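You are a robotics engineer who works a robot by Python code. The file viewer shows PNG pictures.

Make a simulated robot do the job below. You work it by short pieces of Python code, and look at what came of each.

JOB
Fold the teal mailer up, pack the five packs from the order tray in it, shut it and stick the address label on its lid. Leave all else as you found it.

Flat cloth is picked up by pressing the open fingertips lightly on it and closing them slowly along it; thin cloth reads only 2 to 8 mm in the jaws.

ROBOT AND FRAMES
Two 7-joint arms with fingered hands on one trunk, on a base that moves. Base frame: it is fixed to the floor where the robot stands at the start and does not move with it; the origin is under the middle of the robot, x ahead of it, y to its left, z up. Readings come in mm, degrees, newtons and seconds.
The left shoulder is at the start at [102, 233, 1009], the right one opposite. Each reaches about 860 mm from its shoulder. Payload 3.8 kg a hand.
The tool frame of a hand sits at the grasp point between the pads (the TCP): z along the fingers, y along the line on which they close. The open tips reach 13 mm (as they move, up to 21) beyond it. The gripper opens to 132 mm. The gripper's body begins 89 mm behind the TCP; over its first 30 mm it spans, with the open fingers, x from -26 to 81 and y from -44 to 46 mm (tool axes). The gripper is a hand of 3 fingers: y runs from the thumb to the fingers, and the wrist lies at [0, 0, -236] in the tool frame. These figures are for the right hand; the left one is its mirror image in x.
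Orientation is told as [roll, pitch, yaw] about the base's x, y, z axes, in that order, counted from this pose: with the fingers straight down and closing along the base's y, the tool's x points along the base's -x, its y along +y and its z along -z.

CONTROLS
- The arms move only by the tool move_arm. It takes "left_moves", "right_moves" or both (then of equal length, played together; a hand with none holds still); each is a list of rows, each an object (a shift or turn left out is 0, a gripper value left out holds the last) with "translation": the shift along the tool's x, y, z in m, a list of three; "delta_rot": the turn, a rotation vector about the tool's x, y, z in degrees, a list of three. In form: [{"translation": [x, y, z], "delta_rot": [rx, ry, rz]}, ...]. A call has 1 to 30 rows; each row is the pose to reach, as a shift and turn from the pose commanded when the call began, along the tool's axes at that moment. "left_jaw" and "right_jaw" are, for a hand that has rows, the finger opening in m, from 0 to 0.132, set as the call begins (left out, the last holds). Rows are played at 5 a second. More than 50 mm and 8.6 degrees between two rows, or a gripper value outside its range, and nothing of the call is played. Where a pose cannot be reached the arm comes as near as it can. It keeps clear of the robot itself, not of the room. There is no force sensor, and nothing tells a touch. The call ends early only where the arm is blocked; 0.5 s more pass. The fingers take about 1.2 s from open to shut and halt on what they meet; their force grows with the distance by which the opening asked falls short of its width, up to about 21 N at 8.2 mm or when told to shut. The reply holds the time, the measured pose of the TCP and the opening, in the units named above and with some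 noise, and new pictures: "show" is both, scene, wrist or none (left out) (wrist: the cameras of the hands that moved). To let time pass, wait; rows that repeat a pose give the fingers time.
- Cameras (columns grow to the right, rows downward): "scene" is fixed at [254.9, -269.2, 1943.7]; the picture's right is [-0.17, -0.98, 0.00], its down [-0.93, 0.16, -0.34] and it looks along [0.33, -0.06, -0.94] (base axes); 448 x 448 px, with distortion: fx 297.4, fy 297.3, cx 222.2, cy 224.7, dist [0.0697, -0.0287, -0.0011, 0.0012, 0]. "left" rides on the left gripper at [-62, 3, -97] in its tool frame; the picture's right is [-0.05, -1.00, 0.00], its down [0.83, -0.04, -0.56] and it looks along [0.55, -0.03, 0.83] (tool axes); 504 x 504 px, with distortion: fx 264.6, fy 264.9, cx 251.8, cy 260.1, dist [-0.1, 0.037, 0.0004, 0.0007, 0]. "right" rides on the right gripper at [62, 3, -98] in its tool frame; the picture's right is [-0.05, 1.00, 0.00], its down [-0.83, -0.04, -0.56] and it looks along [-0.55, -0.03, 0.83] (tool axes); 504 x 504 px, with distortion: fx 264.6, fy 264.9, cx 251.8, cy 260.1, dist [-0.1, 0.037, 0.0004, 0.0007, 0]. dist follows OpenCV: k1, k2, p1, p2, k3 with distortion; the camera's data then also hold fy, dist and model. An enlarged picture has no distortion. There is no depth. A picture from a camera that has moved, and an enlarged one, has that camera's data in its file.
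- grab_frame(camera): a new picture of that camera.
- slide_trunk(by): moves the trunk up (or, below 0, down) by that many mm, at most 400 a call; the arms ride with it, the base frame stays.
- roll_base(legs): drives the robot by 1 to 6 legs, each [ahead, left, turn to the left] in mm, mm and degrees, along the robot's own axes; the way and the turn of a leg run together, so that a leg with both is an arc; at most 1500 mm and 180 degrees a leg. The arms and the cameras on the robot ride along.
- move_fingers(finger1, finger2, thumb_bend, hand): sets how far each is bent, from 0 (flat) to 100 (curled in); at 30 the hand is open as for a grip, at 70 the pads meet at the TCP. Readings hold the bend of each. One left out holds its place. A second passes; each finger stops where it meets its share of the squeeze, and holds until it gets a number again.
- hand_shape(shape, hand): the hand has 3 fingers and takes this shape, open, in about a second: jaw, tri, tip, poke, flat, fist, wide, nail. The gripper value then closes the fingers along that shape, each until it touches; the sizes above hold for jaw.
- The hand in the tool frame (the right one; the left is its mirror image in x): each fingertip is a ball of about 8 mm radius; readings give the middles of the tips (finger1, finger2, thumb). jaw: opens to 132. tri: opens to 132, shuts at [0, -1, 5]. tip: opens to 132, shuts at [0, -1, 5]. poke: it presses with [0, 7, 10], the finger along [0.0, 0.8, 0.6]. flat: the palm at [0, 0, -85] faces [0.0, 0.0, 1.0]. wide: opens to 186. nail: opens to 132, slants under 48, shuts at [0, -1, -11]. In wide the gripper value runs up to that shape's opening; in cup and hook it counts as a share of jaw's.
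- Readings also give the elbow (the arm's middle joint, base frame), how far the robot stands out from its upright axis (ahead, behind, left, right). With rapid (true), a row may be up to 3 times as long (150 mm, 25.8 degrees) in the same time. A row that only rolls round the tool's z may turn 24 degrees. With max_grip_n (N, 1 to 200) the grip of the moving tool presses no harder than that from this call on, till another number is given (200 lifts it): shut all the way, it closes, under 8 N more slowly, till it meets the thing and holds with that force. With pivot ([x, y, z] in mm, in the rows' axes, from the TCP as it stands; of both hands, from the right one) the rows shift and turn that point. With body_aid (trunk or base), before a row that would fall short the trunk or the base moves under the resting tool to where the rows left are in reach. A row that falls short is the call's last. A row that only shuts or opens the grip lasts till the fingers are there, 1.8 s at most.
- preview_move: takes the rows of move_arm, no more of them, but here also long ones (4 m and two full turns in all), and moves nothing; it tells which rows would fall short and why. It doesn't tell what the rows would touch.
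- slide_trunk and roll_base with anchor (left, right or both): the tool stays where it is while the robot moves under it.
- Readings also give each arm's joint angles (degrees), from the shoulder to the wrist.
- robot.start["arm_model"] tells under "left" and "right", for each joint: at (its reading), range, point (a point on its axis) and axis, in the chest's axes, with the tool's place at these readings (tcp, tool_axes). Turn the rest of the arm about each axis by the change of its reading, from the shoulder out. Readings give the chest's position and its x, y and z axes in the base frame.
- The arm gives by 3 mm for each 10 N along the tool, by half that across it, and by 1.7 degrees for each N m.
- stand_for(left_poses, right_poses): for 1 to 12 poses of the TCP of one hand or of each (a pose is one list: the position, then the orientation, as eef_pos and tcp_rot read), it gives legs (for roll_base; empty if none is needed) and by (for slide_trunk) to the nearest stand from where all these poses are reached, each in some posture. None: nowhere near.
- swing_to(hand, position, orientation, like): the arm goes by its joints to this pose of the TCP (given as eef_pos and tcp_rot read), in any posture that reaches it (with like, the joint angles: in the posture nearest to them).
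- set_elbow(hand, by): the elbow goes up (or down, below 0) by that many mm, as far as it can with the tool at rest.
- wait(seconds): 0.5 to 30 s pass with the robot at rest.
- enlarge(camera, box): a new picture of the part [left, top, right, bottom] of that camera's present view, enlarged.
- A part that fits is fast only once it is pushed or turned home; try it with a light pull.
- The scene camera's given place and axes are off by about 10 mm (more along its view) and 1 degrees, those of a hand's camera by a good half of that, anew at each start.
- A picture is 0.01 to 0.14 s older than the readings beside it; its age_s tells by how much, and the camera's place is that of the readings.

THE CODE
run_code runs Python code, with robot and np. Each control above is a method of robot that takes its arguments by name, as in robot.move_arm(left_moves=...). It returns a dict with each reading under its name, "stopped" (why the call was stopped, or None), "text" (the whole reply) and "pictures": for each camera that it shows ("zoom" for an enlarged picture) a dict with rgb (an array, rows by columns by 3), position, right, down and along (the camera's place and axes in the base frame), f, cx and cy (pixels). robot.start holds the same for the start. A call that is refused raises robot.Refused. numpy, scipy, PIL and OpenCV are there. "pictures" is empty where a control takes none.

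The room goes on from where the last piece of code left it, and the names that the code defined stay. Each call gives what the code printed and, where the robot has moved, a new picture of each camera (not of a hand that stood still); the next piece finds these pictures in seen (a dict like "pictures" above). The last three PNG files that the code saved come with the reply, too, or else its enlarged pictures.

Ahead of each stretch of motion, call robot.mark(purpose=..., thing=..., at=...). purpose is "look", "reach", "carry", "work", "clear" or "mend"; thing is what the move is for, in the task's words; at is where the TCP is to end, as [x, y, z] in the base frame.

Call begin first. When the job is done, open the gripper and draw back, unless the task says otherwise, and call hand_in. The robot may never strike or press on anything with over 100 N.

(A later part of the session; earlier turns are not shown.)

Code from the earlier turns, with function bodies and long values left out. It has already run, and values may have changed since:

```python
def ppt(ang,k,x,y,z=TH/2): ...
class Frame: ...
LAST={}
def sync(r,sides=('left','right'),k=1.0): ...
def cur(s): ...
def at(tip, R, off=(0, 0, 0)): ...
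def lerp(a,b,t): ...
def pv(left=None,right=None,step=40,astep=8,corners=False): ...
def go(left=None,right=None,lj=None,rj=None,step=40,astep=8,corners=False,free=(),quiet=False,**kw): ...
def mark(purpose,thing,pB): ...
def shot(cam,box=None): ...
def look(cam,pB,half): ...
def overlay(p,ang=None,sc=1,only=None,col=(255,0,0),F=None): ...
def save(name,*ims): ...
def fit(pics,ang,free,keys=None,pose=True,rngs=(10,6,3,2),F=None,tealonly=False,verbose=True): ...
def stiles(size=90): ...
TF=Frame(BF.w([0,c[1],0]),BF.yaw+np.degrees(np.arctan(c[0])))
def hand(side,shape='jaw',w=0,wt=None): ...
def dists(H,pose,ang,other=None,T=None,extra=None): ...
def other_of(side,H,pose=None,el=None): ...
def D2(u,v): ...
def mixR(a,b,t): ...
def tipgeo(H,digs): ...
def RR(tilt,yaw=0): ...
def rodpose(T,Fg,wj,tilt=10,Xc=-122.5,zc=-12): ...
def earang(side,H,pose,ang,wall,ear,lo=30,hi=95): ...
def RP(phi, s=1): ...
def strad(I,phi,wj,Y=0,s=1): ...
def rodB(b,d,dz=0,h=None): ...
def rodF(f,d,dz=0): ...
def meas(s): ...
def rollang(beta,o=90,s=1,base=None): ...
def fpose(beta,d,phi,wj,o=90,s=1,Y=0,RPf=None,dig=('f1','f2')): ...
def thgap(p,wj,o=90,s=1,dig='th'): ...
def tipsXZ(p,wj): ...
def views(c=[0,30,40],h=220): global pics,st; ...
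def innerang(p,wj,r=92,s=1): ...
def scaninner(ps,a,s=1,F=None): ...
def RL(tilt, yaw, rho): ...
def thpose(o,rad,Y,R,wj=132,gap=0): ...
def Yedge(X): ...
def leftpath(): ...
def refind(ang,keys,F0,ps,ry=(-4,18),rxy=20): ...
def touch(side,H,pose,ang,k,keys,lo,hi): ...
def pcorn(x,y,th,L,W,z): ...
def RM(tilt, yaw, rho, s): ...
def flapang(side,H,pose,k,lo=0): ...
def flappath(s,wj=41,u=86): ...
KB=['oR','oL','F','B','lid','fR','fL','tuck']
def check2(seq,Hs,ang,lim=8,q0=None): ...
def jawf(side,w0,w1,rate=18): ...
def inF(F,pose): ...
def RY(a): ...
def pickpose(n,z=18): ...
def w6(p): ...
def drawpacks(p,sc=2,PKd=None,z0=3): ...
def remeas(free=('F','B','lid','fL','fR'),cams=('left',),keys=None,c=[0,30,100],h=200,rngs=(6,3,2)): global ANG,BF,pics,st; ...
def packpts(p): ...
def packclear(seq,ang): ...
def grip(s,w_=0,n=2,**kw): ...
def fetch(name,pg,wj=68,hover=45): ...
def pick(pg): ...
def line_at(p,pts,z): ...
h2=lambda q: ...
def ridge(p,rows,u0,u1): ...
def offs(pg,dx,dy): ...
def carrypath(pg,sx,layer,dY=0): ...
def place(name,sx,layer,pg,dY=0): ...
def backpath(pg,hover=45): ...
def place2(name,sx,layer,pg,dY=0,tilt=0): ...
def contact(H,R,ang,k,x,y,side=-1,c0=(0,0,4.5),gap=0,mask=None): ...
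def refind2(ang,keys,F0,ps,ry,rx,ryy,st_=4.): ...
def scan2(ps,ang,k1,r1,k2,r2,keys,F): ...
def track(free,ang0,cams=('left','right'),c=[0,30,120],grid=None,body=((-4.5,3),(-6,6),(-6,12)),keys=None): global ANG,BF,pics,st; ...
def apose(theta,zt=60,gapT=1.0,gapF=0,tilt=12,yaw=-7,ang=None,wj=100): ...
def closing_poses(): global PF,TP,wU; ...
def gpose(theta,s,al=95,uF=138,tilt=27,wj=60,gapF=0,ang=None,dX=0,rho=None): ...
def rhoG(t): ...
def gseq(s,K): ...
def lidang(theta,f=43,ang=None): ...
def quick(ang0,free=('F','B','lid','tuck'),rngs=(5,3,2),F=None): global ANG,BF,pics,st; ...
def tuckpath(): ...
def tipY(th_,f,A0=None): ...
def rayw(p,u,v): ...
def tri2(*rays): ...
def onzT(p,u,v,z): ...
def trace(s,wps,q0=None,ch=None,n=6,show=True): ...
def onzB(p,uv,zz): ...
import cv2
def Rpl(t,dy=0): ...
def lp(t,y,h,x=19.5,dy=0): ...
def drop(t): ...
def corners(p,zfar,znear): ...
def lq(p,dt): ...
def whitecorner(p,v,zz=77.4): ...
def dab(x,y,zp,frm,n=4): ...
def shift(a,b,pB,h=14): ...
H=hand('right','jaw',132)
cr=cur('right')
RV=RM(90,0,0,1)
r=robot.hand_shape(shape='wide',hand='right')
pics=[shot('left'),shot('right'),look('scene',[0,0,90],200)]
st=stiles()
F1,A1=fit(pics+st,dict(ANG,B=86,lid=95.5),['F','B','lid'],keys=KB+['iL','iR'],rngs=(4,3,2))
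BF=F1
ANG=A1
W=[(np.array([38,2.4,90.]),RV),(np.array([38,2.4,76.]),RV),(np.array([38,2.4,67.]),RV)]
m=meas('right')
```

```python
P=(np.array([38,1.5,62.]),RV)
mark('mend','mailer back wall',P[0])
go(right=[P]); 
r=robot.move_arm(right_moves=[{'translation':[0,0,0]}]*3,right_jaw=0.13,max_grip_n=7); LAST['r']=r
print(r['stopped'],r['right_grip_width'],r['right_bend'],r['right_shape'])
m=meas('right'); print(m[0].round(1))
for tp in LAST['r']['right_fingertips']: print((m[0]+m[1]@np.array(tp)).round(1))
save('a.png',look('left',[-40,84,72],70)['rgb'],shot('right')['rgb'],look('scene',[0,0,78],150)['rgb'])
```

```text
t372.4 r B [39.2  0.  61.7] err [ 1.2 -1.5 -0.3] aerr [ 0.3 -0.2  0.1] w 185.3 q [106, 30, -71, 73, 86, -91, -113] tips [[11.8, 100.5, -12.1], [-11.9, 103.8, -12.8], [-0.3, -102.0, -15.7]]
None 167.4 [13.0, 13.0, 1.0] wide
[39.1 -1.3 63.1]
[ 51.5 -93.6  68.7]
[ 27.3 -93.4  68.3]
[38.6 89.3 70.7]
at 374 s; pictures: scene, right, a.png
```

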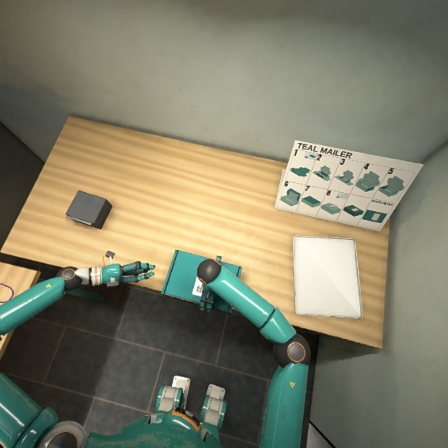

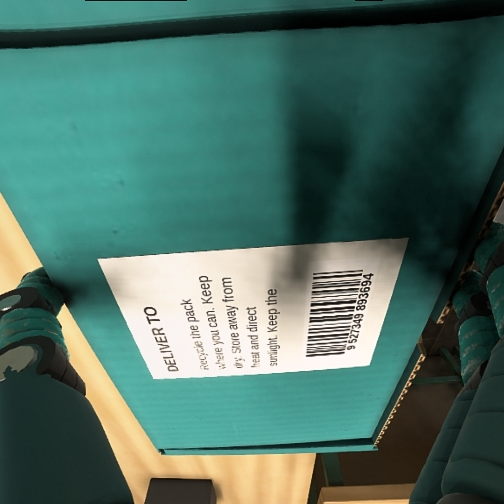

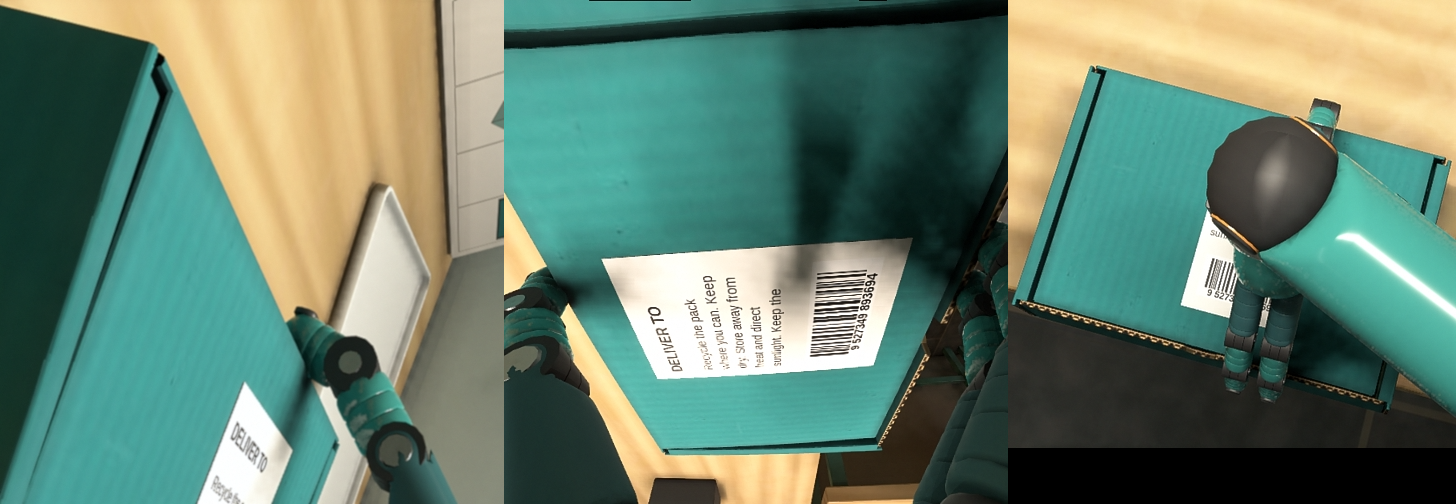

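```python
cr=cur('right'); cl=cur('left')
Fn=Frame(BF.w(np.array([0,39.,0])),BF.yaw+1.4)
def viaF(P): return (BF.b(Fn.w(P[0])),BF.R.T@Fn.R@P[1])
RT=RL(44,12,0); HLt=hand('left','jaw',10)
tipL=np.array(LAST['r']['left_fingertips'])[0]; print(tipL)
A2=dict(ANG,B=90,lid=92,F=90)
Pt=at([-6,-6,74.5+8.3],RT,tipL); D,nm=dists(HLt,Pt,A2,other_of('right',hand('right','wide',166),(np.array([39,0,63.]),RV),np.array([280,-150,350.]))); print({k:(round(float(d_.min()),1),str(nm[np.argmin(d_)])) for k,d_ in D.items() if d_.min()<45 and k in('lid','rL','oL','other')})
i=np.argsort(D['lid'])[:6]; print([(str(nm[j]),round(float(D['lid'][j]),1)) for j in i])
Ph=(Pt[0]+[-10,0,16],RT)
Ls=[(np.array([-150,-10,152.]),mixR(cl[1],RT,.3)),(np.array([-105,12,152.]),mixR(cl[1],RT,.65)),(np.array([-58,28,135.]),mixR(cl[1],RT,.92)),viaF(Ph)]
end=viaF(cr); Rs=[lerp(cr,end,t) for t in (.2,.5,.8,1)]
trace('left',[cl]+Ls+[viaF(Pt)]); trace('right',[cr]+Rs)
check2({'left':Ls,'right':Rs},{'left':HLt,'right':hand('right','wide',166)},A2,lim=0)
for P in Ls:
    D,nm=dists(HLt,P,A2); print({k:(round(float(d_.min()),1),str(nm[np.argmin(d_)])) for k,d_ in D.items() if d_.min()<45 and k in('lid','rL','oL')})
pv(left=Ls,right=Rs)
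```

```text
[-11.8   4.7   4.7]
{'oL': (25.2, 'cam'), 'rL': (24.5, 'cam'), 'lid': (-2.2, 'f1N'), 'other': (20.8, 'f21')}
[('f1N', -2.2), ('f1T', 0.9), ('f1N', 4.2), ('thN', 5.3), ('f12', 5.9), ('thT', 8.5)]
  TF [-188.   61.  152.] q [ 95.  92. -84. 107. -23.  30. -43.] err 0.0 elbowTF [-514. -272.  362.] wristTF [-374.  -24.  270.]
  TF [-143.   82.  152.] q [102.  82. -84. 101. -43.  36.   6.] err 0.0 elbowTF [-484. -222.  361.] wristTF [-316.   18.  298.]
  TF [-96.  97. 135.] q [101.  71. -80.  93. -50.  44.  32.] err 0.0 elbowTF [-446. -176.  342.] wristTF [-263.   57.  296.]
  TF [-50. 106. 111.] q [ 99.  63. -77.  89. -57.  44.  45.] err 0.0 elbowTF [-415. -149.  317.] wristTF [-216.   71.  274.]
  TF [-40. 106.  95.] q [ 96.  60. -74.  88. -62.  44.  47.] err 0.0 elbowTF [-409. -145.  298.] wristTF [-206.   71.  258.]
  TF [-0. 76. 62.] q [ 116.   31.  -89.   70.  101.  -79. -117.] err 0.0 elbowTF [246. -86. 348.] wristTF [ -0.  76. 298.]
  TF [ 0. 88. 62.] q [ 116.   30.  -89.   65.  101.  -80. -120.] err 0.0 elbowTF [239. -86. 345.] wristTF [  0.  88. 298.]
  TF [  1. 100.  62.] q [ 116.   28.  -89.   61.  101.  -81. -123.] err 0.0 elbowTF [231. -86. 341.] wristTF [  1. 100. 298.]
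  TF [  1. 108.  62.] q [ 116.   27.  -88.   58.  101.  -81. -125.] err 0.0 elbowTF [224. -86. 339.] wristTF [  1. 108. 298.]
check2 ikerr 0.0 {'r:F': (-7.1, 'f2T', 2), 'r:lid': (-6.3, 'f1T', 4), 'r:tuck': (-5.4, 'f1T', 2), 'l:other': (21.4, 'f22', 4), 'r:other': (21.4, 'f20', 4)}
{}
{}
{'lid': (35.8, 'f1N')}
{'oL': (40.4, 'cam'), 'rL': (40.4, 'cam'), 'lid': (12.4, 'f1N')}
11 rows: every row is in reach
left fingertips at the last pose, as now bent (base frame): [[477.0, -230.0, 900.0], [472.0, -246.0, 917.0], [501.0, -244.0, 909.0]]
right fingertips at the last pose, as now bent (base frame): [[372.0, -254.0, 871.0], [382.0, -233.0, 871.0], [544.0, -319.0, 872.0]]
at 374 s; pictures: scene
```

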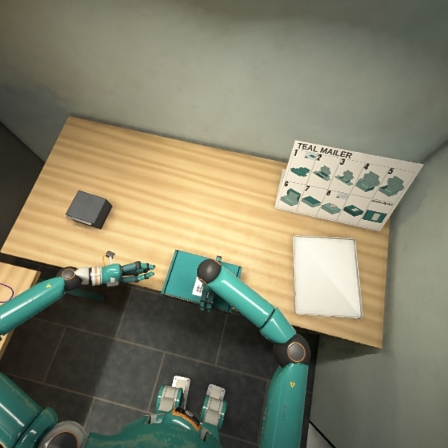

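```python
Fn=Frame(BF.w(np.array([0,43.,0])),BF.yaw+1.4)
end=viaF(cr); Rs=[lerp(cr,end,t) for t in (.12,.35,.65,.88,1)]
mark('mend','mailer',end[0])
go(right=Rs)
pics=[shot('left'),shot('right'),look('scene',[0,40,90],200)]
BFprev=BF; BF=Frame(BF.w(np.array([0,41.,0])),BF.yaw+1.4); st=stiles()
BF,ANG=fit(pics+st,dict(ANG,B=89.5,lid=92.5,F=89.5),['F','B','lid'],keys=KB+['iL','iR'],rngs=(6,4,3,2)); print('box',TF.b(BF.O).round(1),round(BF.yaw-TF.yaw,1),180-ANG['B']-ANG['lid'])
m=meas('right'); print(m[0].round(1),LAST['r']['right_grip_width'])
save('a.png',*[overlay(p,ANG,only=['lid','B','F']) for p in pics])
```

```text
t374.8 r B [36.9 42.8 61.9] err [-1.  -2.6 -0.1] aerr [ 0.2 -0.3  0.1] w 166.5 q [108, 25, -71, 57, 86, -91, -125] tips [[11.3, 91.4, -5.7], [-11.2, 90.3, -6.1], [-0.2, -90.6, -7.0]]
fit n 2233 inl 1582 pose d [-0.7 -0.5  0.2] {'F': 91.0, 'B': 88.4, 'lid': 92.0}
box [-38.  107.9   0. ] 0.2 -0.39061302149082167
[37.7  1.3 61.9] 166.5
at 375 s; pictures: scene, right, a.png
```

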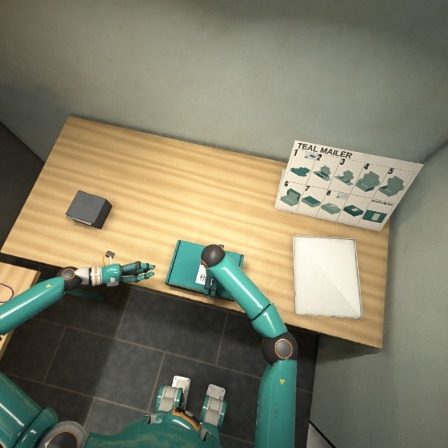

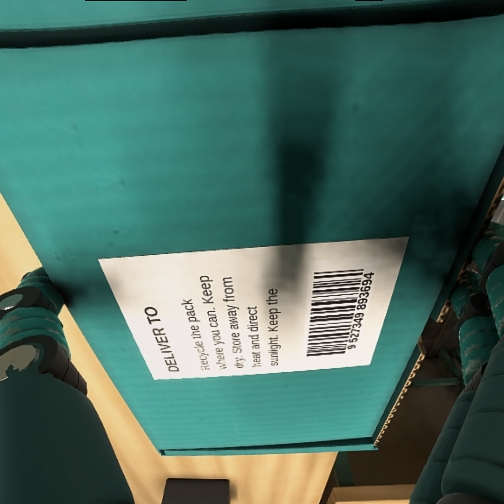

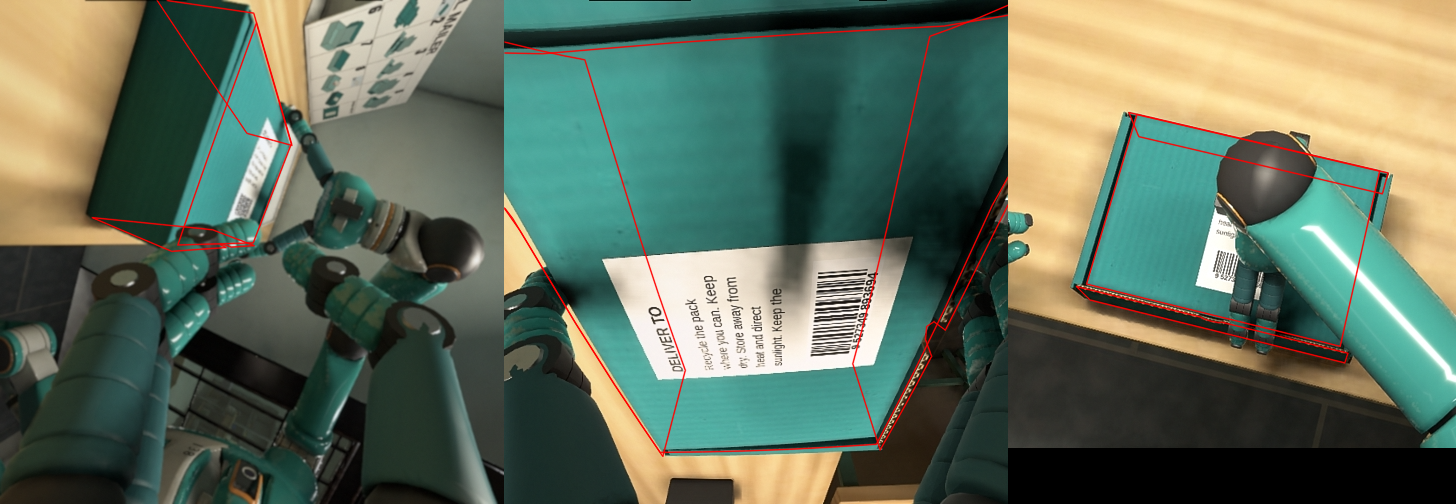

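```python
mark('clear','mailer',[37,0,88])
r=robot.move_arm(right_moves=[{'translation':[0,0,0]}],right_jaw=0.186,max_grip_n=200); LAST['r']=r; print(r['stopped'],r['right_grip_width'],r['right_fingertips'])
sync(r,('right',)); cr=cur('right')
W=[(cr[0]+[0,0,22],RV),(np.array([30,-35,92.]),RV),(np.array([21,-80,88.]),RV),(np.array([19,-92,73.]),RV)]
trace('right',[cr]+W)
mark('reach','address label',W[-1][0])
go(right=W)
m=meas('right'); tT=m[0]+m[1]@np.array(LAST['r']['right_fingertips'][2]); print(tT.round(1))
pics=[shot('left'),shot('right'),look('scene',[0,0,90],200)]; st=stiles()
BF,ANG=fit(pics+st,ANG,['F','B','lid'],keys=KB+['iL','iR'],rngs=(4,3,2)); print('box',TF.b(BF.O).round(1),round(BF.yaw-TF.yaw,1),180-ANG['B']-ANG['lid'])
d0=look('scene',[0,0,78],150)
save('a.png',look('left',tT,40)['rgb'],pics[1]['rgb'],d0['rgb'])
```

```text
None 184.9 [[12.0, 102.4, -11.9], [-12.2, 103.7, -12.7], [-0.6, -101.3, -15.4]]
  TF [  0. 109.  84.] q [ 118.   28.  -89.   58.  103.  -83. -126.] err 0.0 elbowTF [224. -87. 352.] wristTF [  0. 109. 320.]
  TF [-8. 73. 92.] q [ 120.   31.  -89.   69.  104.  -81. -118.] err 0.0 elbowTF [241. -89. 368.] wristTF [ -8.  73. 328.]
  TF [-17.  28.  88.] q [ 121.   34.  -90.   82.  103.  -79. -108.] err 0.0 elbowTF [254. -90. 375.] wristTF [-17.  28. 324.]
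  TF [-19.  16.  73.] q [ 119.   34.  -90.   84.  101.  -78. -105.] err 0.0 elbowTF [255. -89. 367.] wristTF [-19.  16. 309.]
t377.2 r B [ 22.1 -89.   77.2] err [3.1 3.  4.2] aerr [ 0.1  0.2 -0.1] w 185.2 q [107, 32, -71, 85, 87, -92, -105] tips [[12.0, 102.4, -11.9], [-12.2, 103.7, -12.7], [0.4, -101.7, -15.7]]
[22.8 12.6 93.1]
fit n 2010 inl 1577 pose d [-0.1  0.4  0. ] {'F': 90.7, 'B': 88.4, 'lid': 91.8}
box [-38.  108.3   0. ] 0.2 -0.1785722712541542
at 377 s; pictures: scene, right, a.png
```

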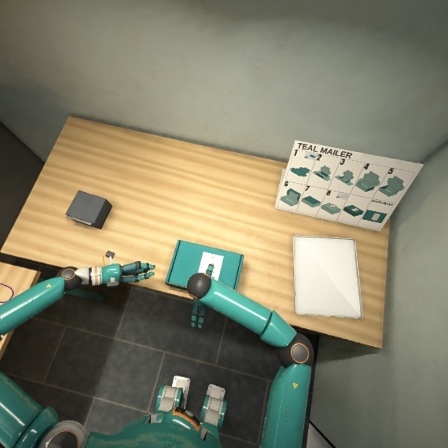

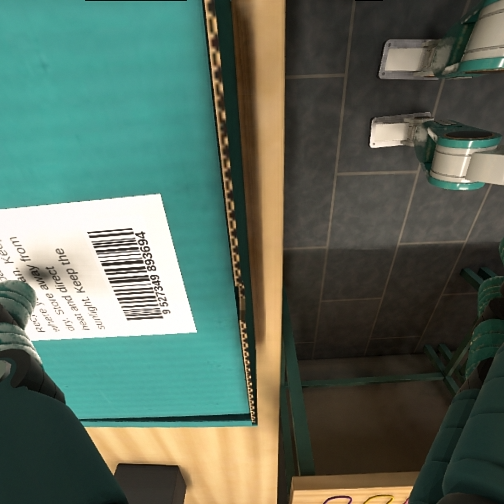

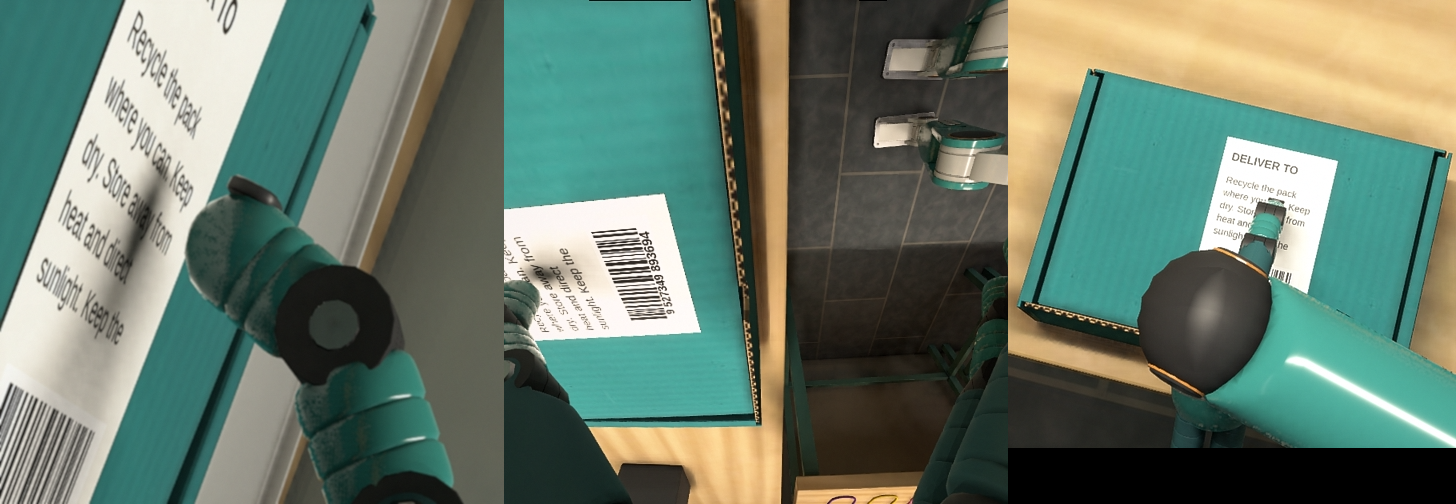

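```python
sync(LAST['r'],('right',)); cr=cur('right')
mark('work','address label',cr[0]+[0,-9,-9.5])
go(right=[(cr[0]+[0,0,-6],cr[1]),(cr[0]+[0,0,-9.5],cr[1])])
m=meas('right'); tT=m[0]+m[1]@np.array(LAST['r']['right_fingertips'][2]); print(tT.round(1))
d0=look('scene',[0,0,78],150); l0=look('left',tT,30)
save('a.png',l0['rgb'],d0['rgb'])
```

```text
t378.0 r B [ 21.  -89.9  65.4] err [-1.1 -0.4 -2.3] aerr [ 0.1 -0.1  0.1] w 185.3 q [106, 32, -72, 84, 87, -90, -105] tips [[12.0, 102.4, -11.9], [-12.2, 103.7, -12.7], [0.4, -101.7, -15.7]]
[21.5 11.8 81.5]
at 378 s; pictures: scene, right, a.png
```

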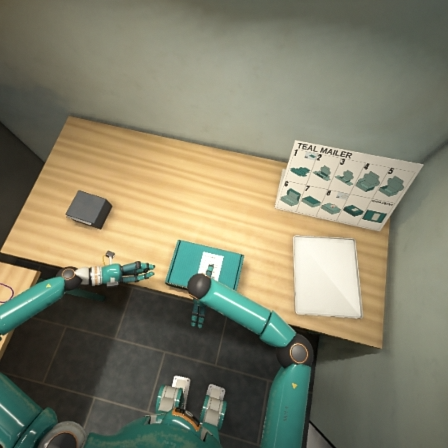

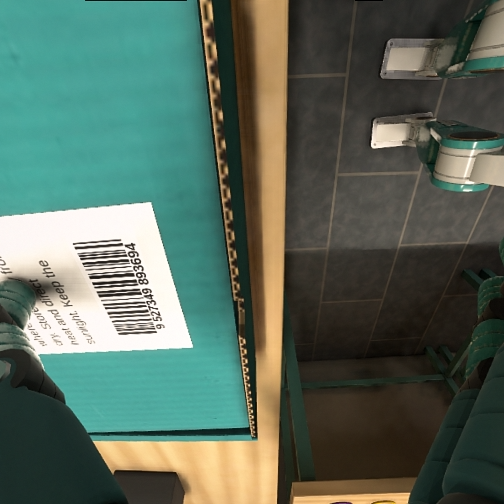

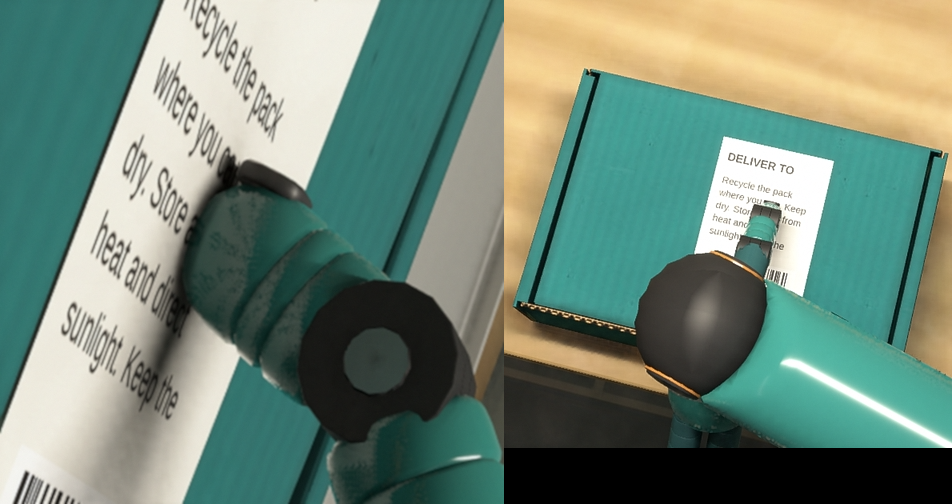

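```python
cr=cur('right')
go(right=[(cr[0]+[0,-4,0],cr[1]),(cr[0]+[0,-8,0],cr[1])])
d1=look('scene',[0,0,78],150); l1=look('left',tT,30)
for nm_,p in (('label TL',(-20,56,77)),('label TR',(55,57,77)),('lid TL',(-114,82,77)),('lid TR',(114,82,77)),('wall FL',(-124,-82,77))):
    try: print(nm_,shift(d0,d1,p,7))
    except Exception as e: print(nm_,e)
save('a.png',l1['rgb'],d1['rgb'])
```

```text
t378.5 r B [ 21.7 -97.5  64.3] err [-0.5  0.  -3.4] aerr [ 0.3  0.1 -0. ] w 185.7 q [106, 32, -72, 86, 87, -90, -103] tips [[12.0, 102.4, -11.9], [-12.2, 103.7, -12.7], [0.4, -101.7, -15.7]]
label TL (array([-0., -0.]), 1.0)
label TR (array([-0., -0.]), 1.0)
lid TL (array([0., 0.]), 1.0)
lid TR (array([0., 0.]), 1.0)
wall FL (array([0., 0.]), 1.0)
at 379 s; pictures: scene, right, a.png
```

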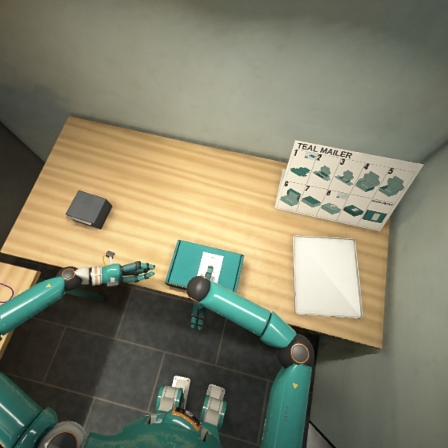

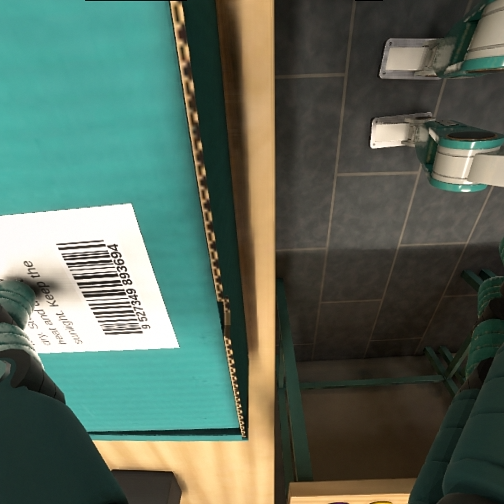

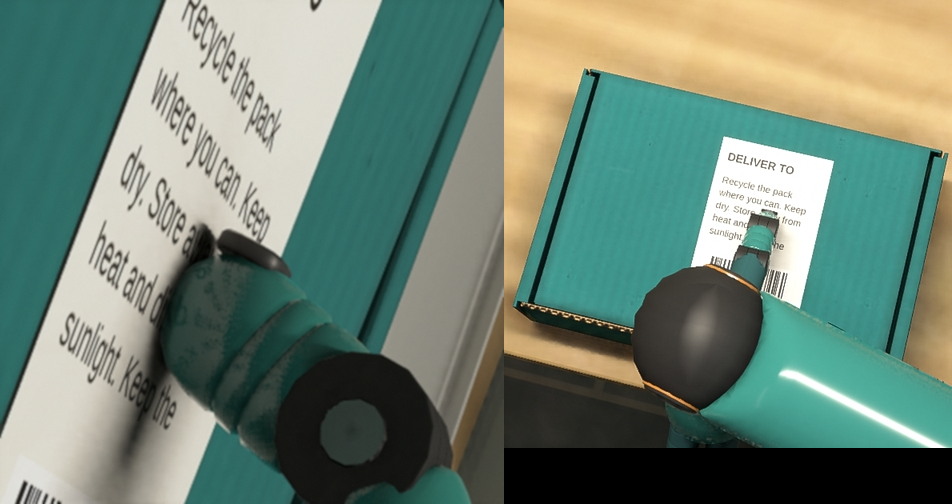

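```python
cr=cur('right')
go(right=[(cr[0]+[0,-2,-3],cr[1]),(cr[0]+[0,-7,-3],cr[1])])
d2=look('scene',[0,0,78],150); l2=look('left',tT+[0,-10,0],30)
for nm_,p in (('label TL',(-20,56,77)),('label TR',(55,57,77)),('lid TL',(-114,82,77)),('lid TR',(114,82,77)),('wall FL',(-124,-82,77))):
    try: print(nm_,shift(d1,d2,p,7))
    except Exception as e: print(nm_,e)
save('a.png',l2['rgb'],d2['rgb'])
```

```text
t379.2 r B [  19.3 -103.9   63.3] err [-2.8  0.6 -1.4] aerr [ 0.6 -0.  -0.2] w 185.7 q [106, 32, -72, 88, 86, -90, -101] tips [[12.0, 102.4, -11.9], [-12.2, 103.7, -12.7], [0.4, -101.7, -15.7]]
label TL (array([-0., -0.]), 1.0)
label TR (array([-0., -0.]), 1.0)
lid TL (array([0., 0.]), 1.0)
lid TR (array([0., 0.]), 1.0)
wall FL (array([ 0., -0.]), 1.0)
at 379 s; pictures: scene, right, a.png
```

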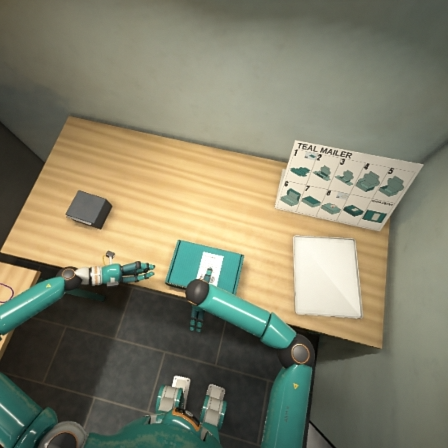

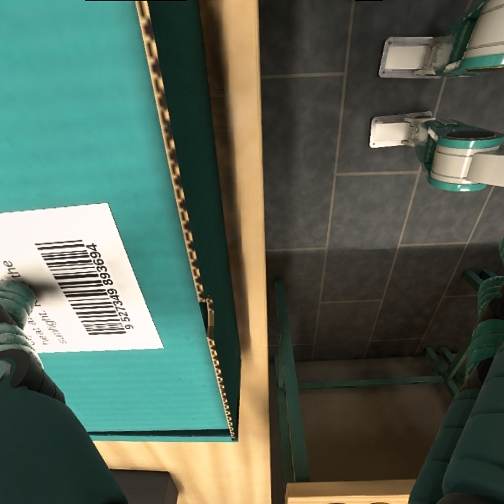

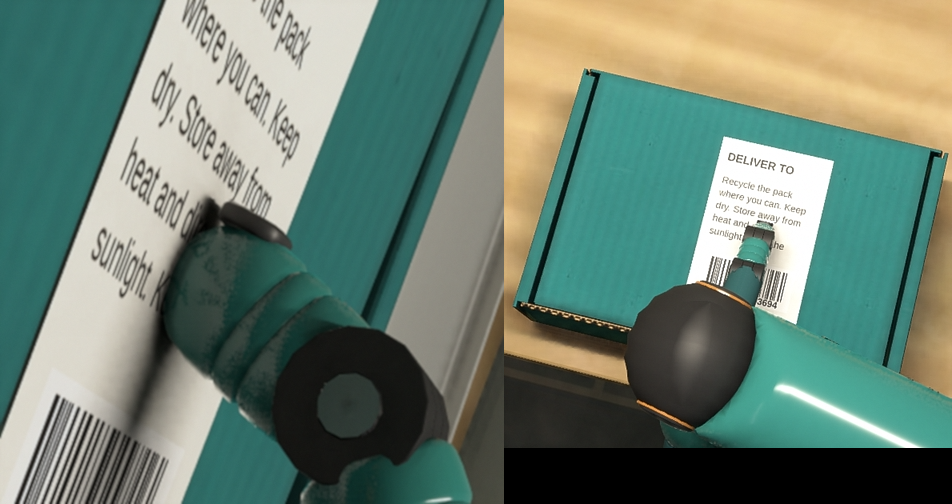

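```python
sync(LAST['r']); cr=cur('right'); cl=cur('left')
Rs=[(cr[0]+[0,0,25],cr[1]),(cr[0]+[25,-12,70],cr[1]),(cr[0]+[85,-35,115],mixR(cr[1],RM(80,30,0,1),.5)),(np.array([175,-160,195.]),RM(80,30,0,1))]
Ls=[(cl[0]+[-15,-3,18],cl[1]),(cl[0]+[-40,-10,45],cl[1]),(cl[0]+[-65,-16,68],cl[1]),(cl[0]+[-85,-20,80],cl[1])]
trace('right',[cr]+Rs); trace('left',[cl]+Ls)
check2({'left':Ls,'right':Rs},{'left':hand('left','jaw',100),'right':hand('right','wide',186)},ANG,lim=15)
pv(left=Ls,right=Rs)
```

```text
TF [-18.   5.  88.] q [ 121.   35.  -89.   88.  101.  -78. -102.] err 0.0 elbowTF [262. -91. 379.] wristTF [-17.   2. 324.]
  TF [  7.  -7. 133.] q [ 125.   41.  -89.   94.  106.  -80. -102.] err 0.0 elbowTF [ 289. -101.  411.] wristTF [  8. -10. 369.]
  TF [ 67. -30. 178.] q [126.  57. -85. 108. 108. -79. -88.] err 0.0 elbowTF [ 370. -132.  432.] wristTF [ 86. -40. 413.]
  TF [138. -51. 195.] q [123.  74. -81. 120. 108. -78. -77.] err 0.0 elbowTF [ 450. -185.  429.] wristTF [173. -71. 427.]
  TF [-227.   47.  163.] q [ 80.  97. -74. 105.  -4.  35. -85.] err 0.0 elbowTF [-530. -304.  355.] wristTF [-426.  -43.  251.]
  TF [-252.   39.  190.] q [ 77. 101. -69. 104.  -5.  41. -83.] err 0.0 elbowTF [-534. -324.  367.] wristTF [-451.  -50.  278.]
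  TF [-277.   33.  213.] q [ 75. 104. -65. 102.  -4.  46. -81.] err 0.0 elbowTF [-536. -339.  378.] wristTF [-476.  -56.  301.]
  TF [-297.   29.  225.] q [ 73. 106. -63. 100.  -3.  50. -82.] err 0.0 elbowTF [-536. -348.  385.] wristTF [-496.  -60.  313.]
check2 ikerr 0.0 {'r:lid': (4.1, 'thT', 0.5)}
6 rows: every row is in reach
left fingertips at the last pose, as now bent (base frame): [[522.0, 22.0, 1018.0], [499.0, 21.0, 1021.0], [515.0, 12.0, 1045.0]]
right fingertips at the last pose, as now bent (base frame): [[190.0, -268.0, 1007.0], [209.0, -253.0, 1012.0], [320.0, -426.0, 1011.0]]
at 379 s; pictures: scene
```

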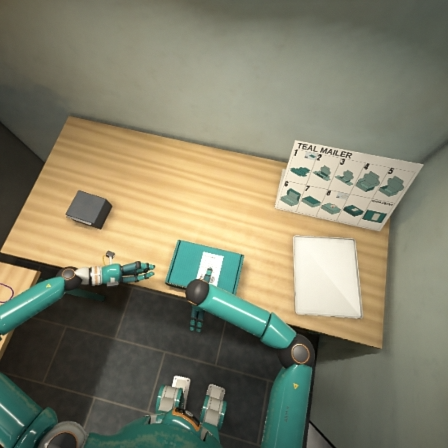

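```python
mark('clear','mailer',Rs[-1][0])
go(left=Ls,right=Rs,lj=100)
r=robot.wait(seconds=2); LAST['r']=r
pics=[shot('left'),shot('right'),look('scene',[0,0,90],200)]; st=stiles()
BF,ANG=fit(pics+st,ANG,['F','B','lid'],keys=KB+['iL','iR'],rngs=(4,3,2)); print('box',TF.b(BF.O).round(1),round(BF.yaw-TF.yaw,1),'theta',round(180-ANG['B']-ANG['lid'],1))
d=look('scene',[0,0,78],150); dl=look('scene',[19,0,78],80)
C={k:whitecorner(dl,v,76) for k,v in (('TL',(-1,1)),('TR',(1,1)),('BL',(-1,-1)),('BR',(1,-1)))}; print({k:v.round(1) for k,v in C.items()}, np.mean(list(C.values()),0).round(1))
save('a.png',d['rgb'],look('right',[0,0,60],150)['rgb'],look('left',[0,0,60],150)['rgb'])
s0=robot.start['pictures']['scene']['rgb']; s1=shot('scene')['rgb']
save('b.png',s0,s1,cv2.absdiff(s0,s1))
save('c.png',look('right',[118,-75,72],25)['rgb'],look('right',[0,-80,72],30)['rgb'],look('right',[-118,-75,72],30)['rgb'])
```

```text
t380.8 l B [-258.7  -79.7  222.5] err [ 0.3 -1.6 -2.1] aerr [ 0. -0. -0.] w 96.8 q [89, 106, -80, 100, -2, 50, -83] tips [[-12.2, 58.2, 5.2], [12.5, 58.1, 5.5], [0.1, -59.5, 4.0]]
t380.8 r B [ 177.5 -160.3  195.6] err [ 2.5 -0.3  0.6] aerr [-0.7 -0.2  0. ] w 185.4 q [103, 69, -55, 119, 102, -92, -74] tips [[12.0, 102.4, -11.9], [-12.2, 103.7, -12.7], [0.4, -101.7, -15.7]]
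fit n 2775 inl 2086 pose d [-0.  -0.7 -0. ] {'F': 90.7, 'B': 88.1, 'lid': 92.9}
box [-38.1 107.6   0. ] 0.2 theta -1.0
{'TL': array([-21.2,  59.6,  76. ]), 'TR': array([54.3, 60.3, 76. ]), 'BL': array([-19.7, -54.9,  76. ]), 'BR': array([ 55.8, -54.1,  76. ])} [17.3  2.7 76. ]
at 383 s; pictures: scene, right, left, a.png, b.png, c.png
```

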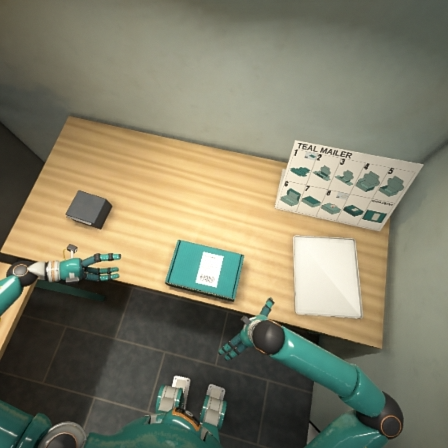

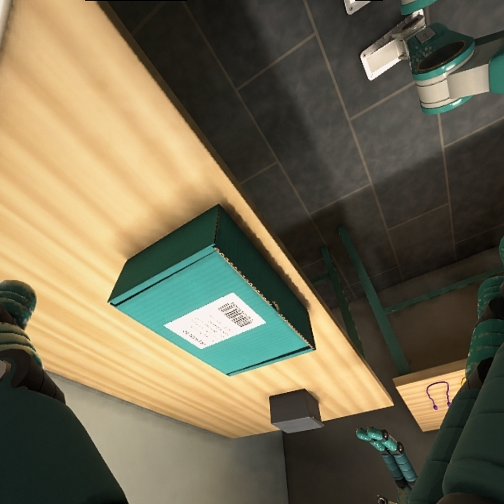

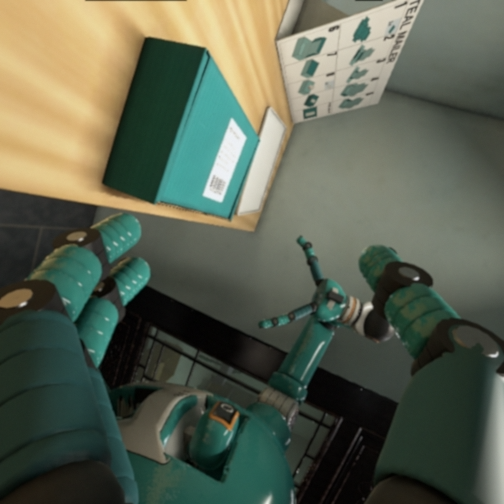

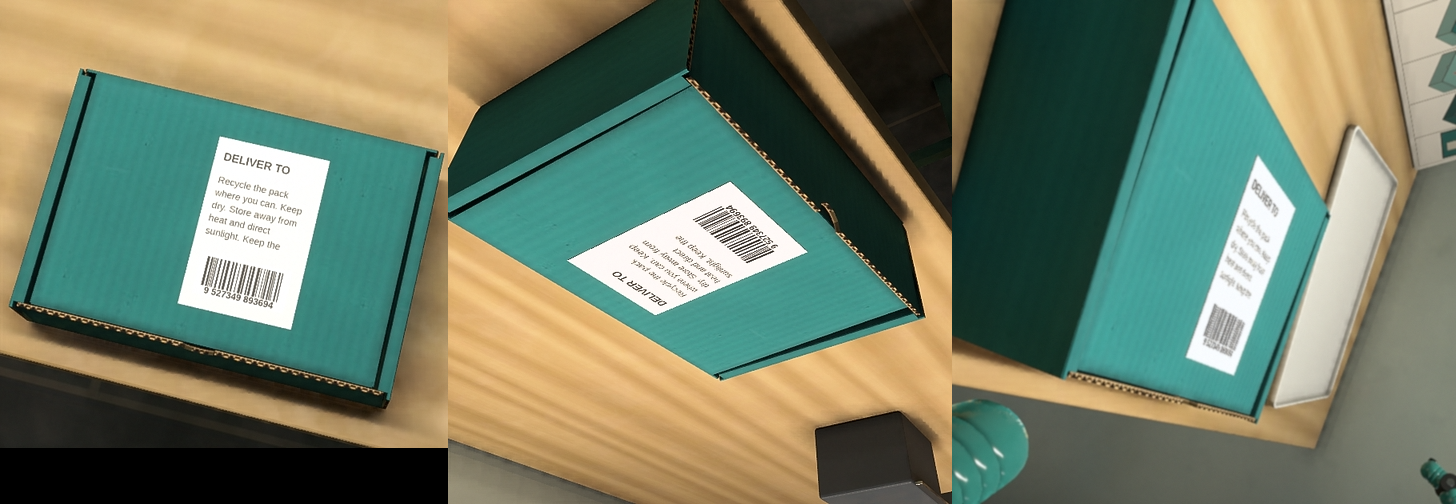

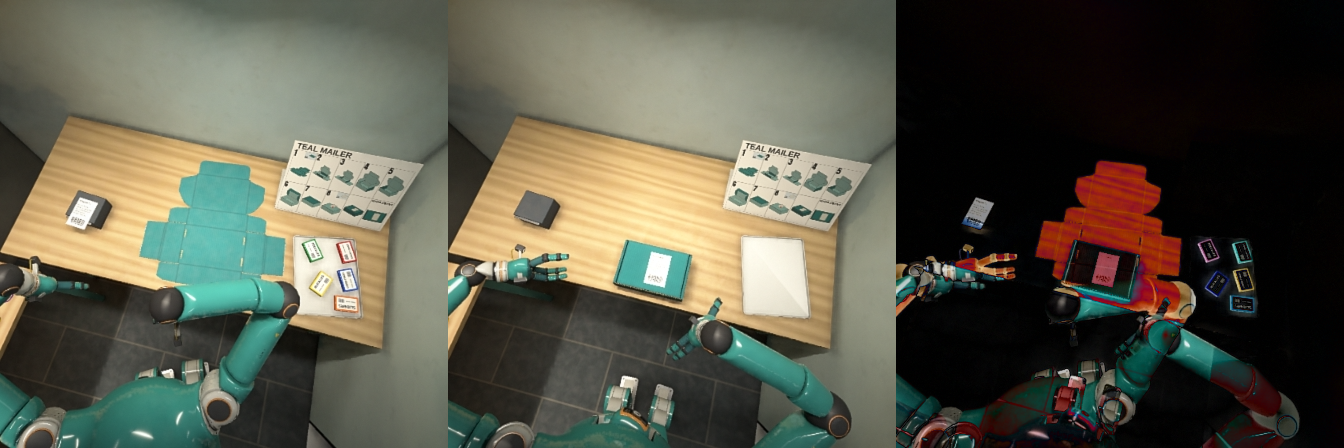

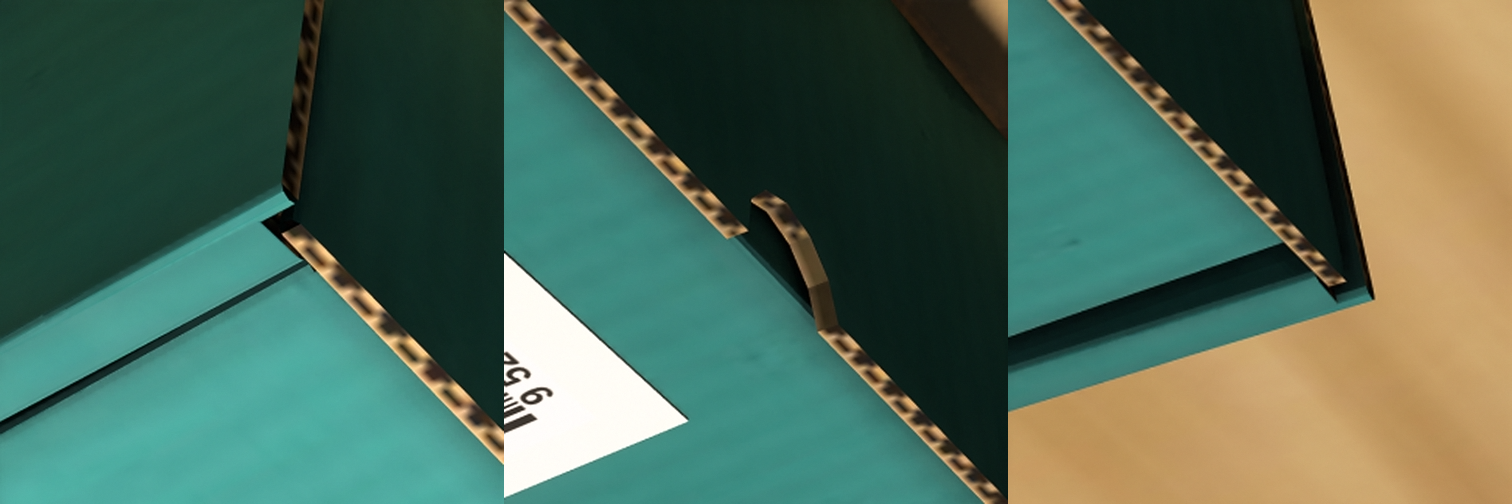

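Request:
hand_in()

```text
Handed in.
```

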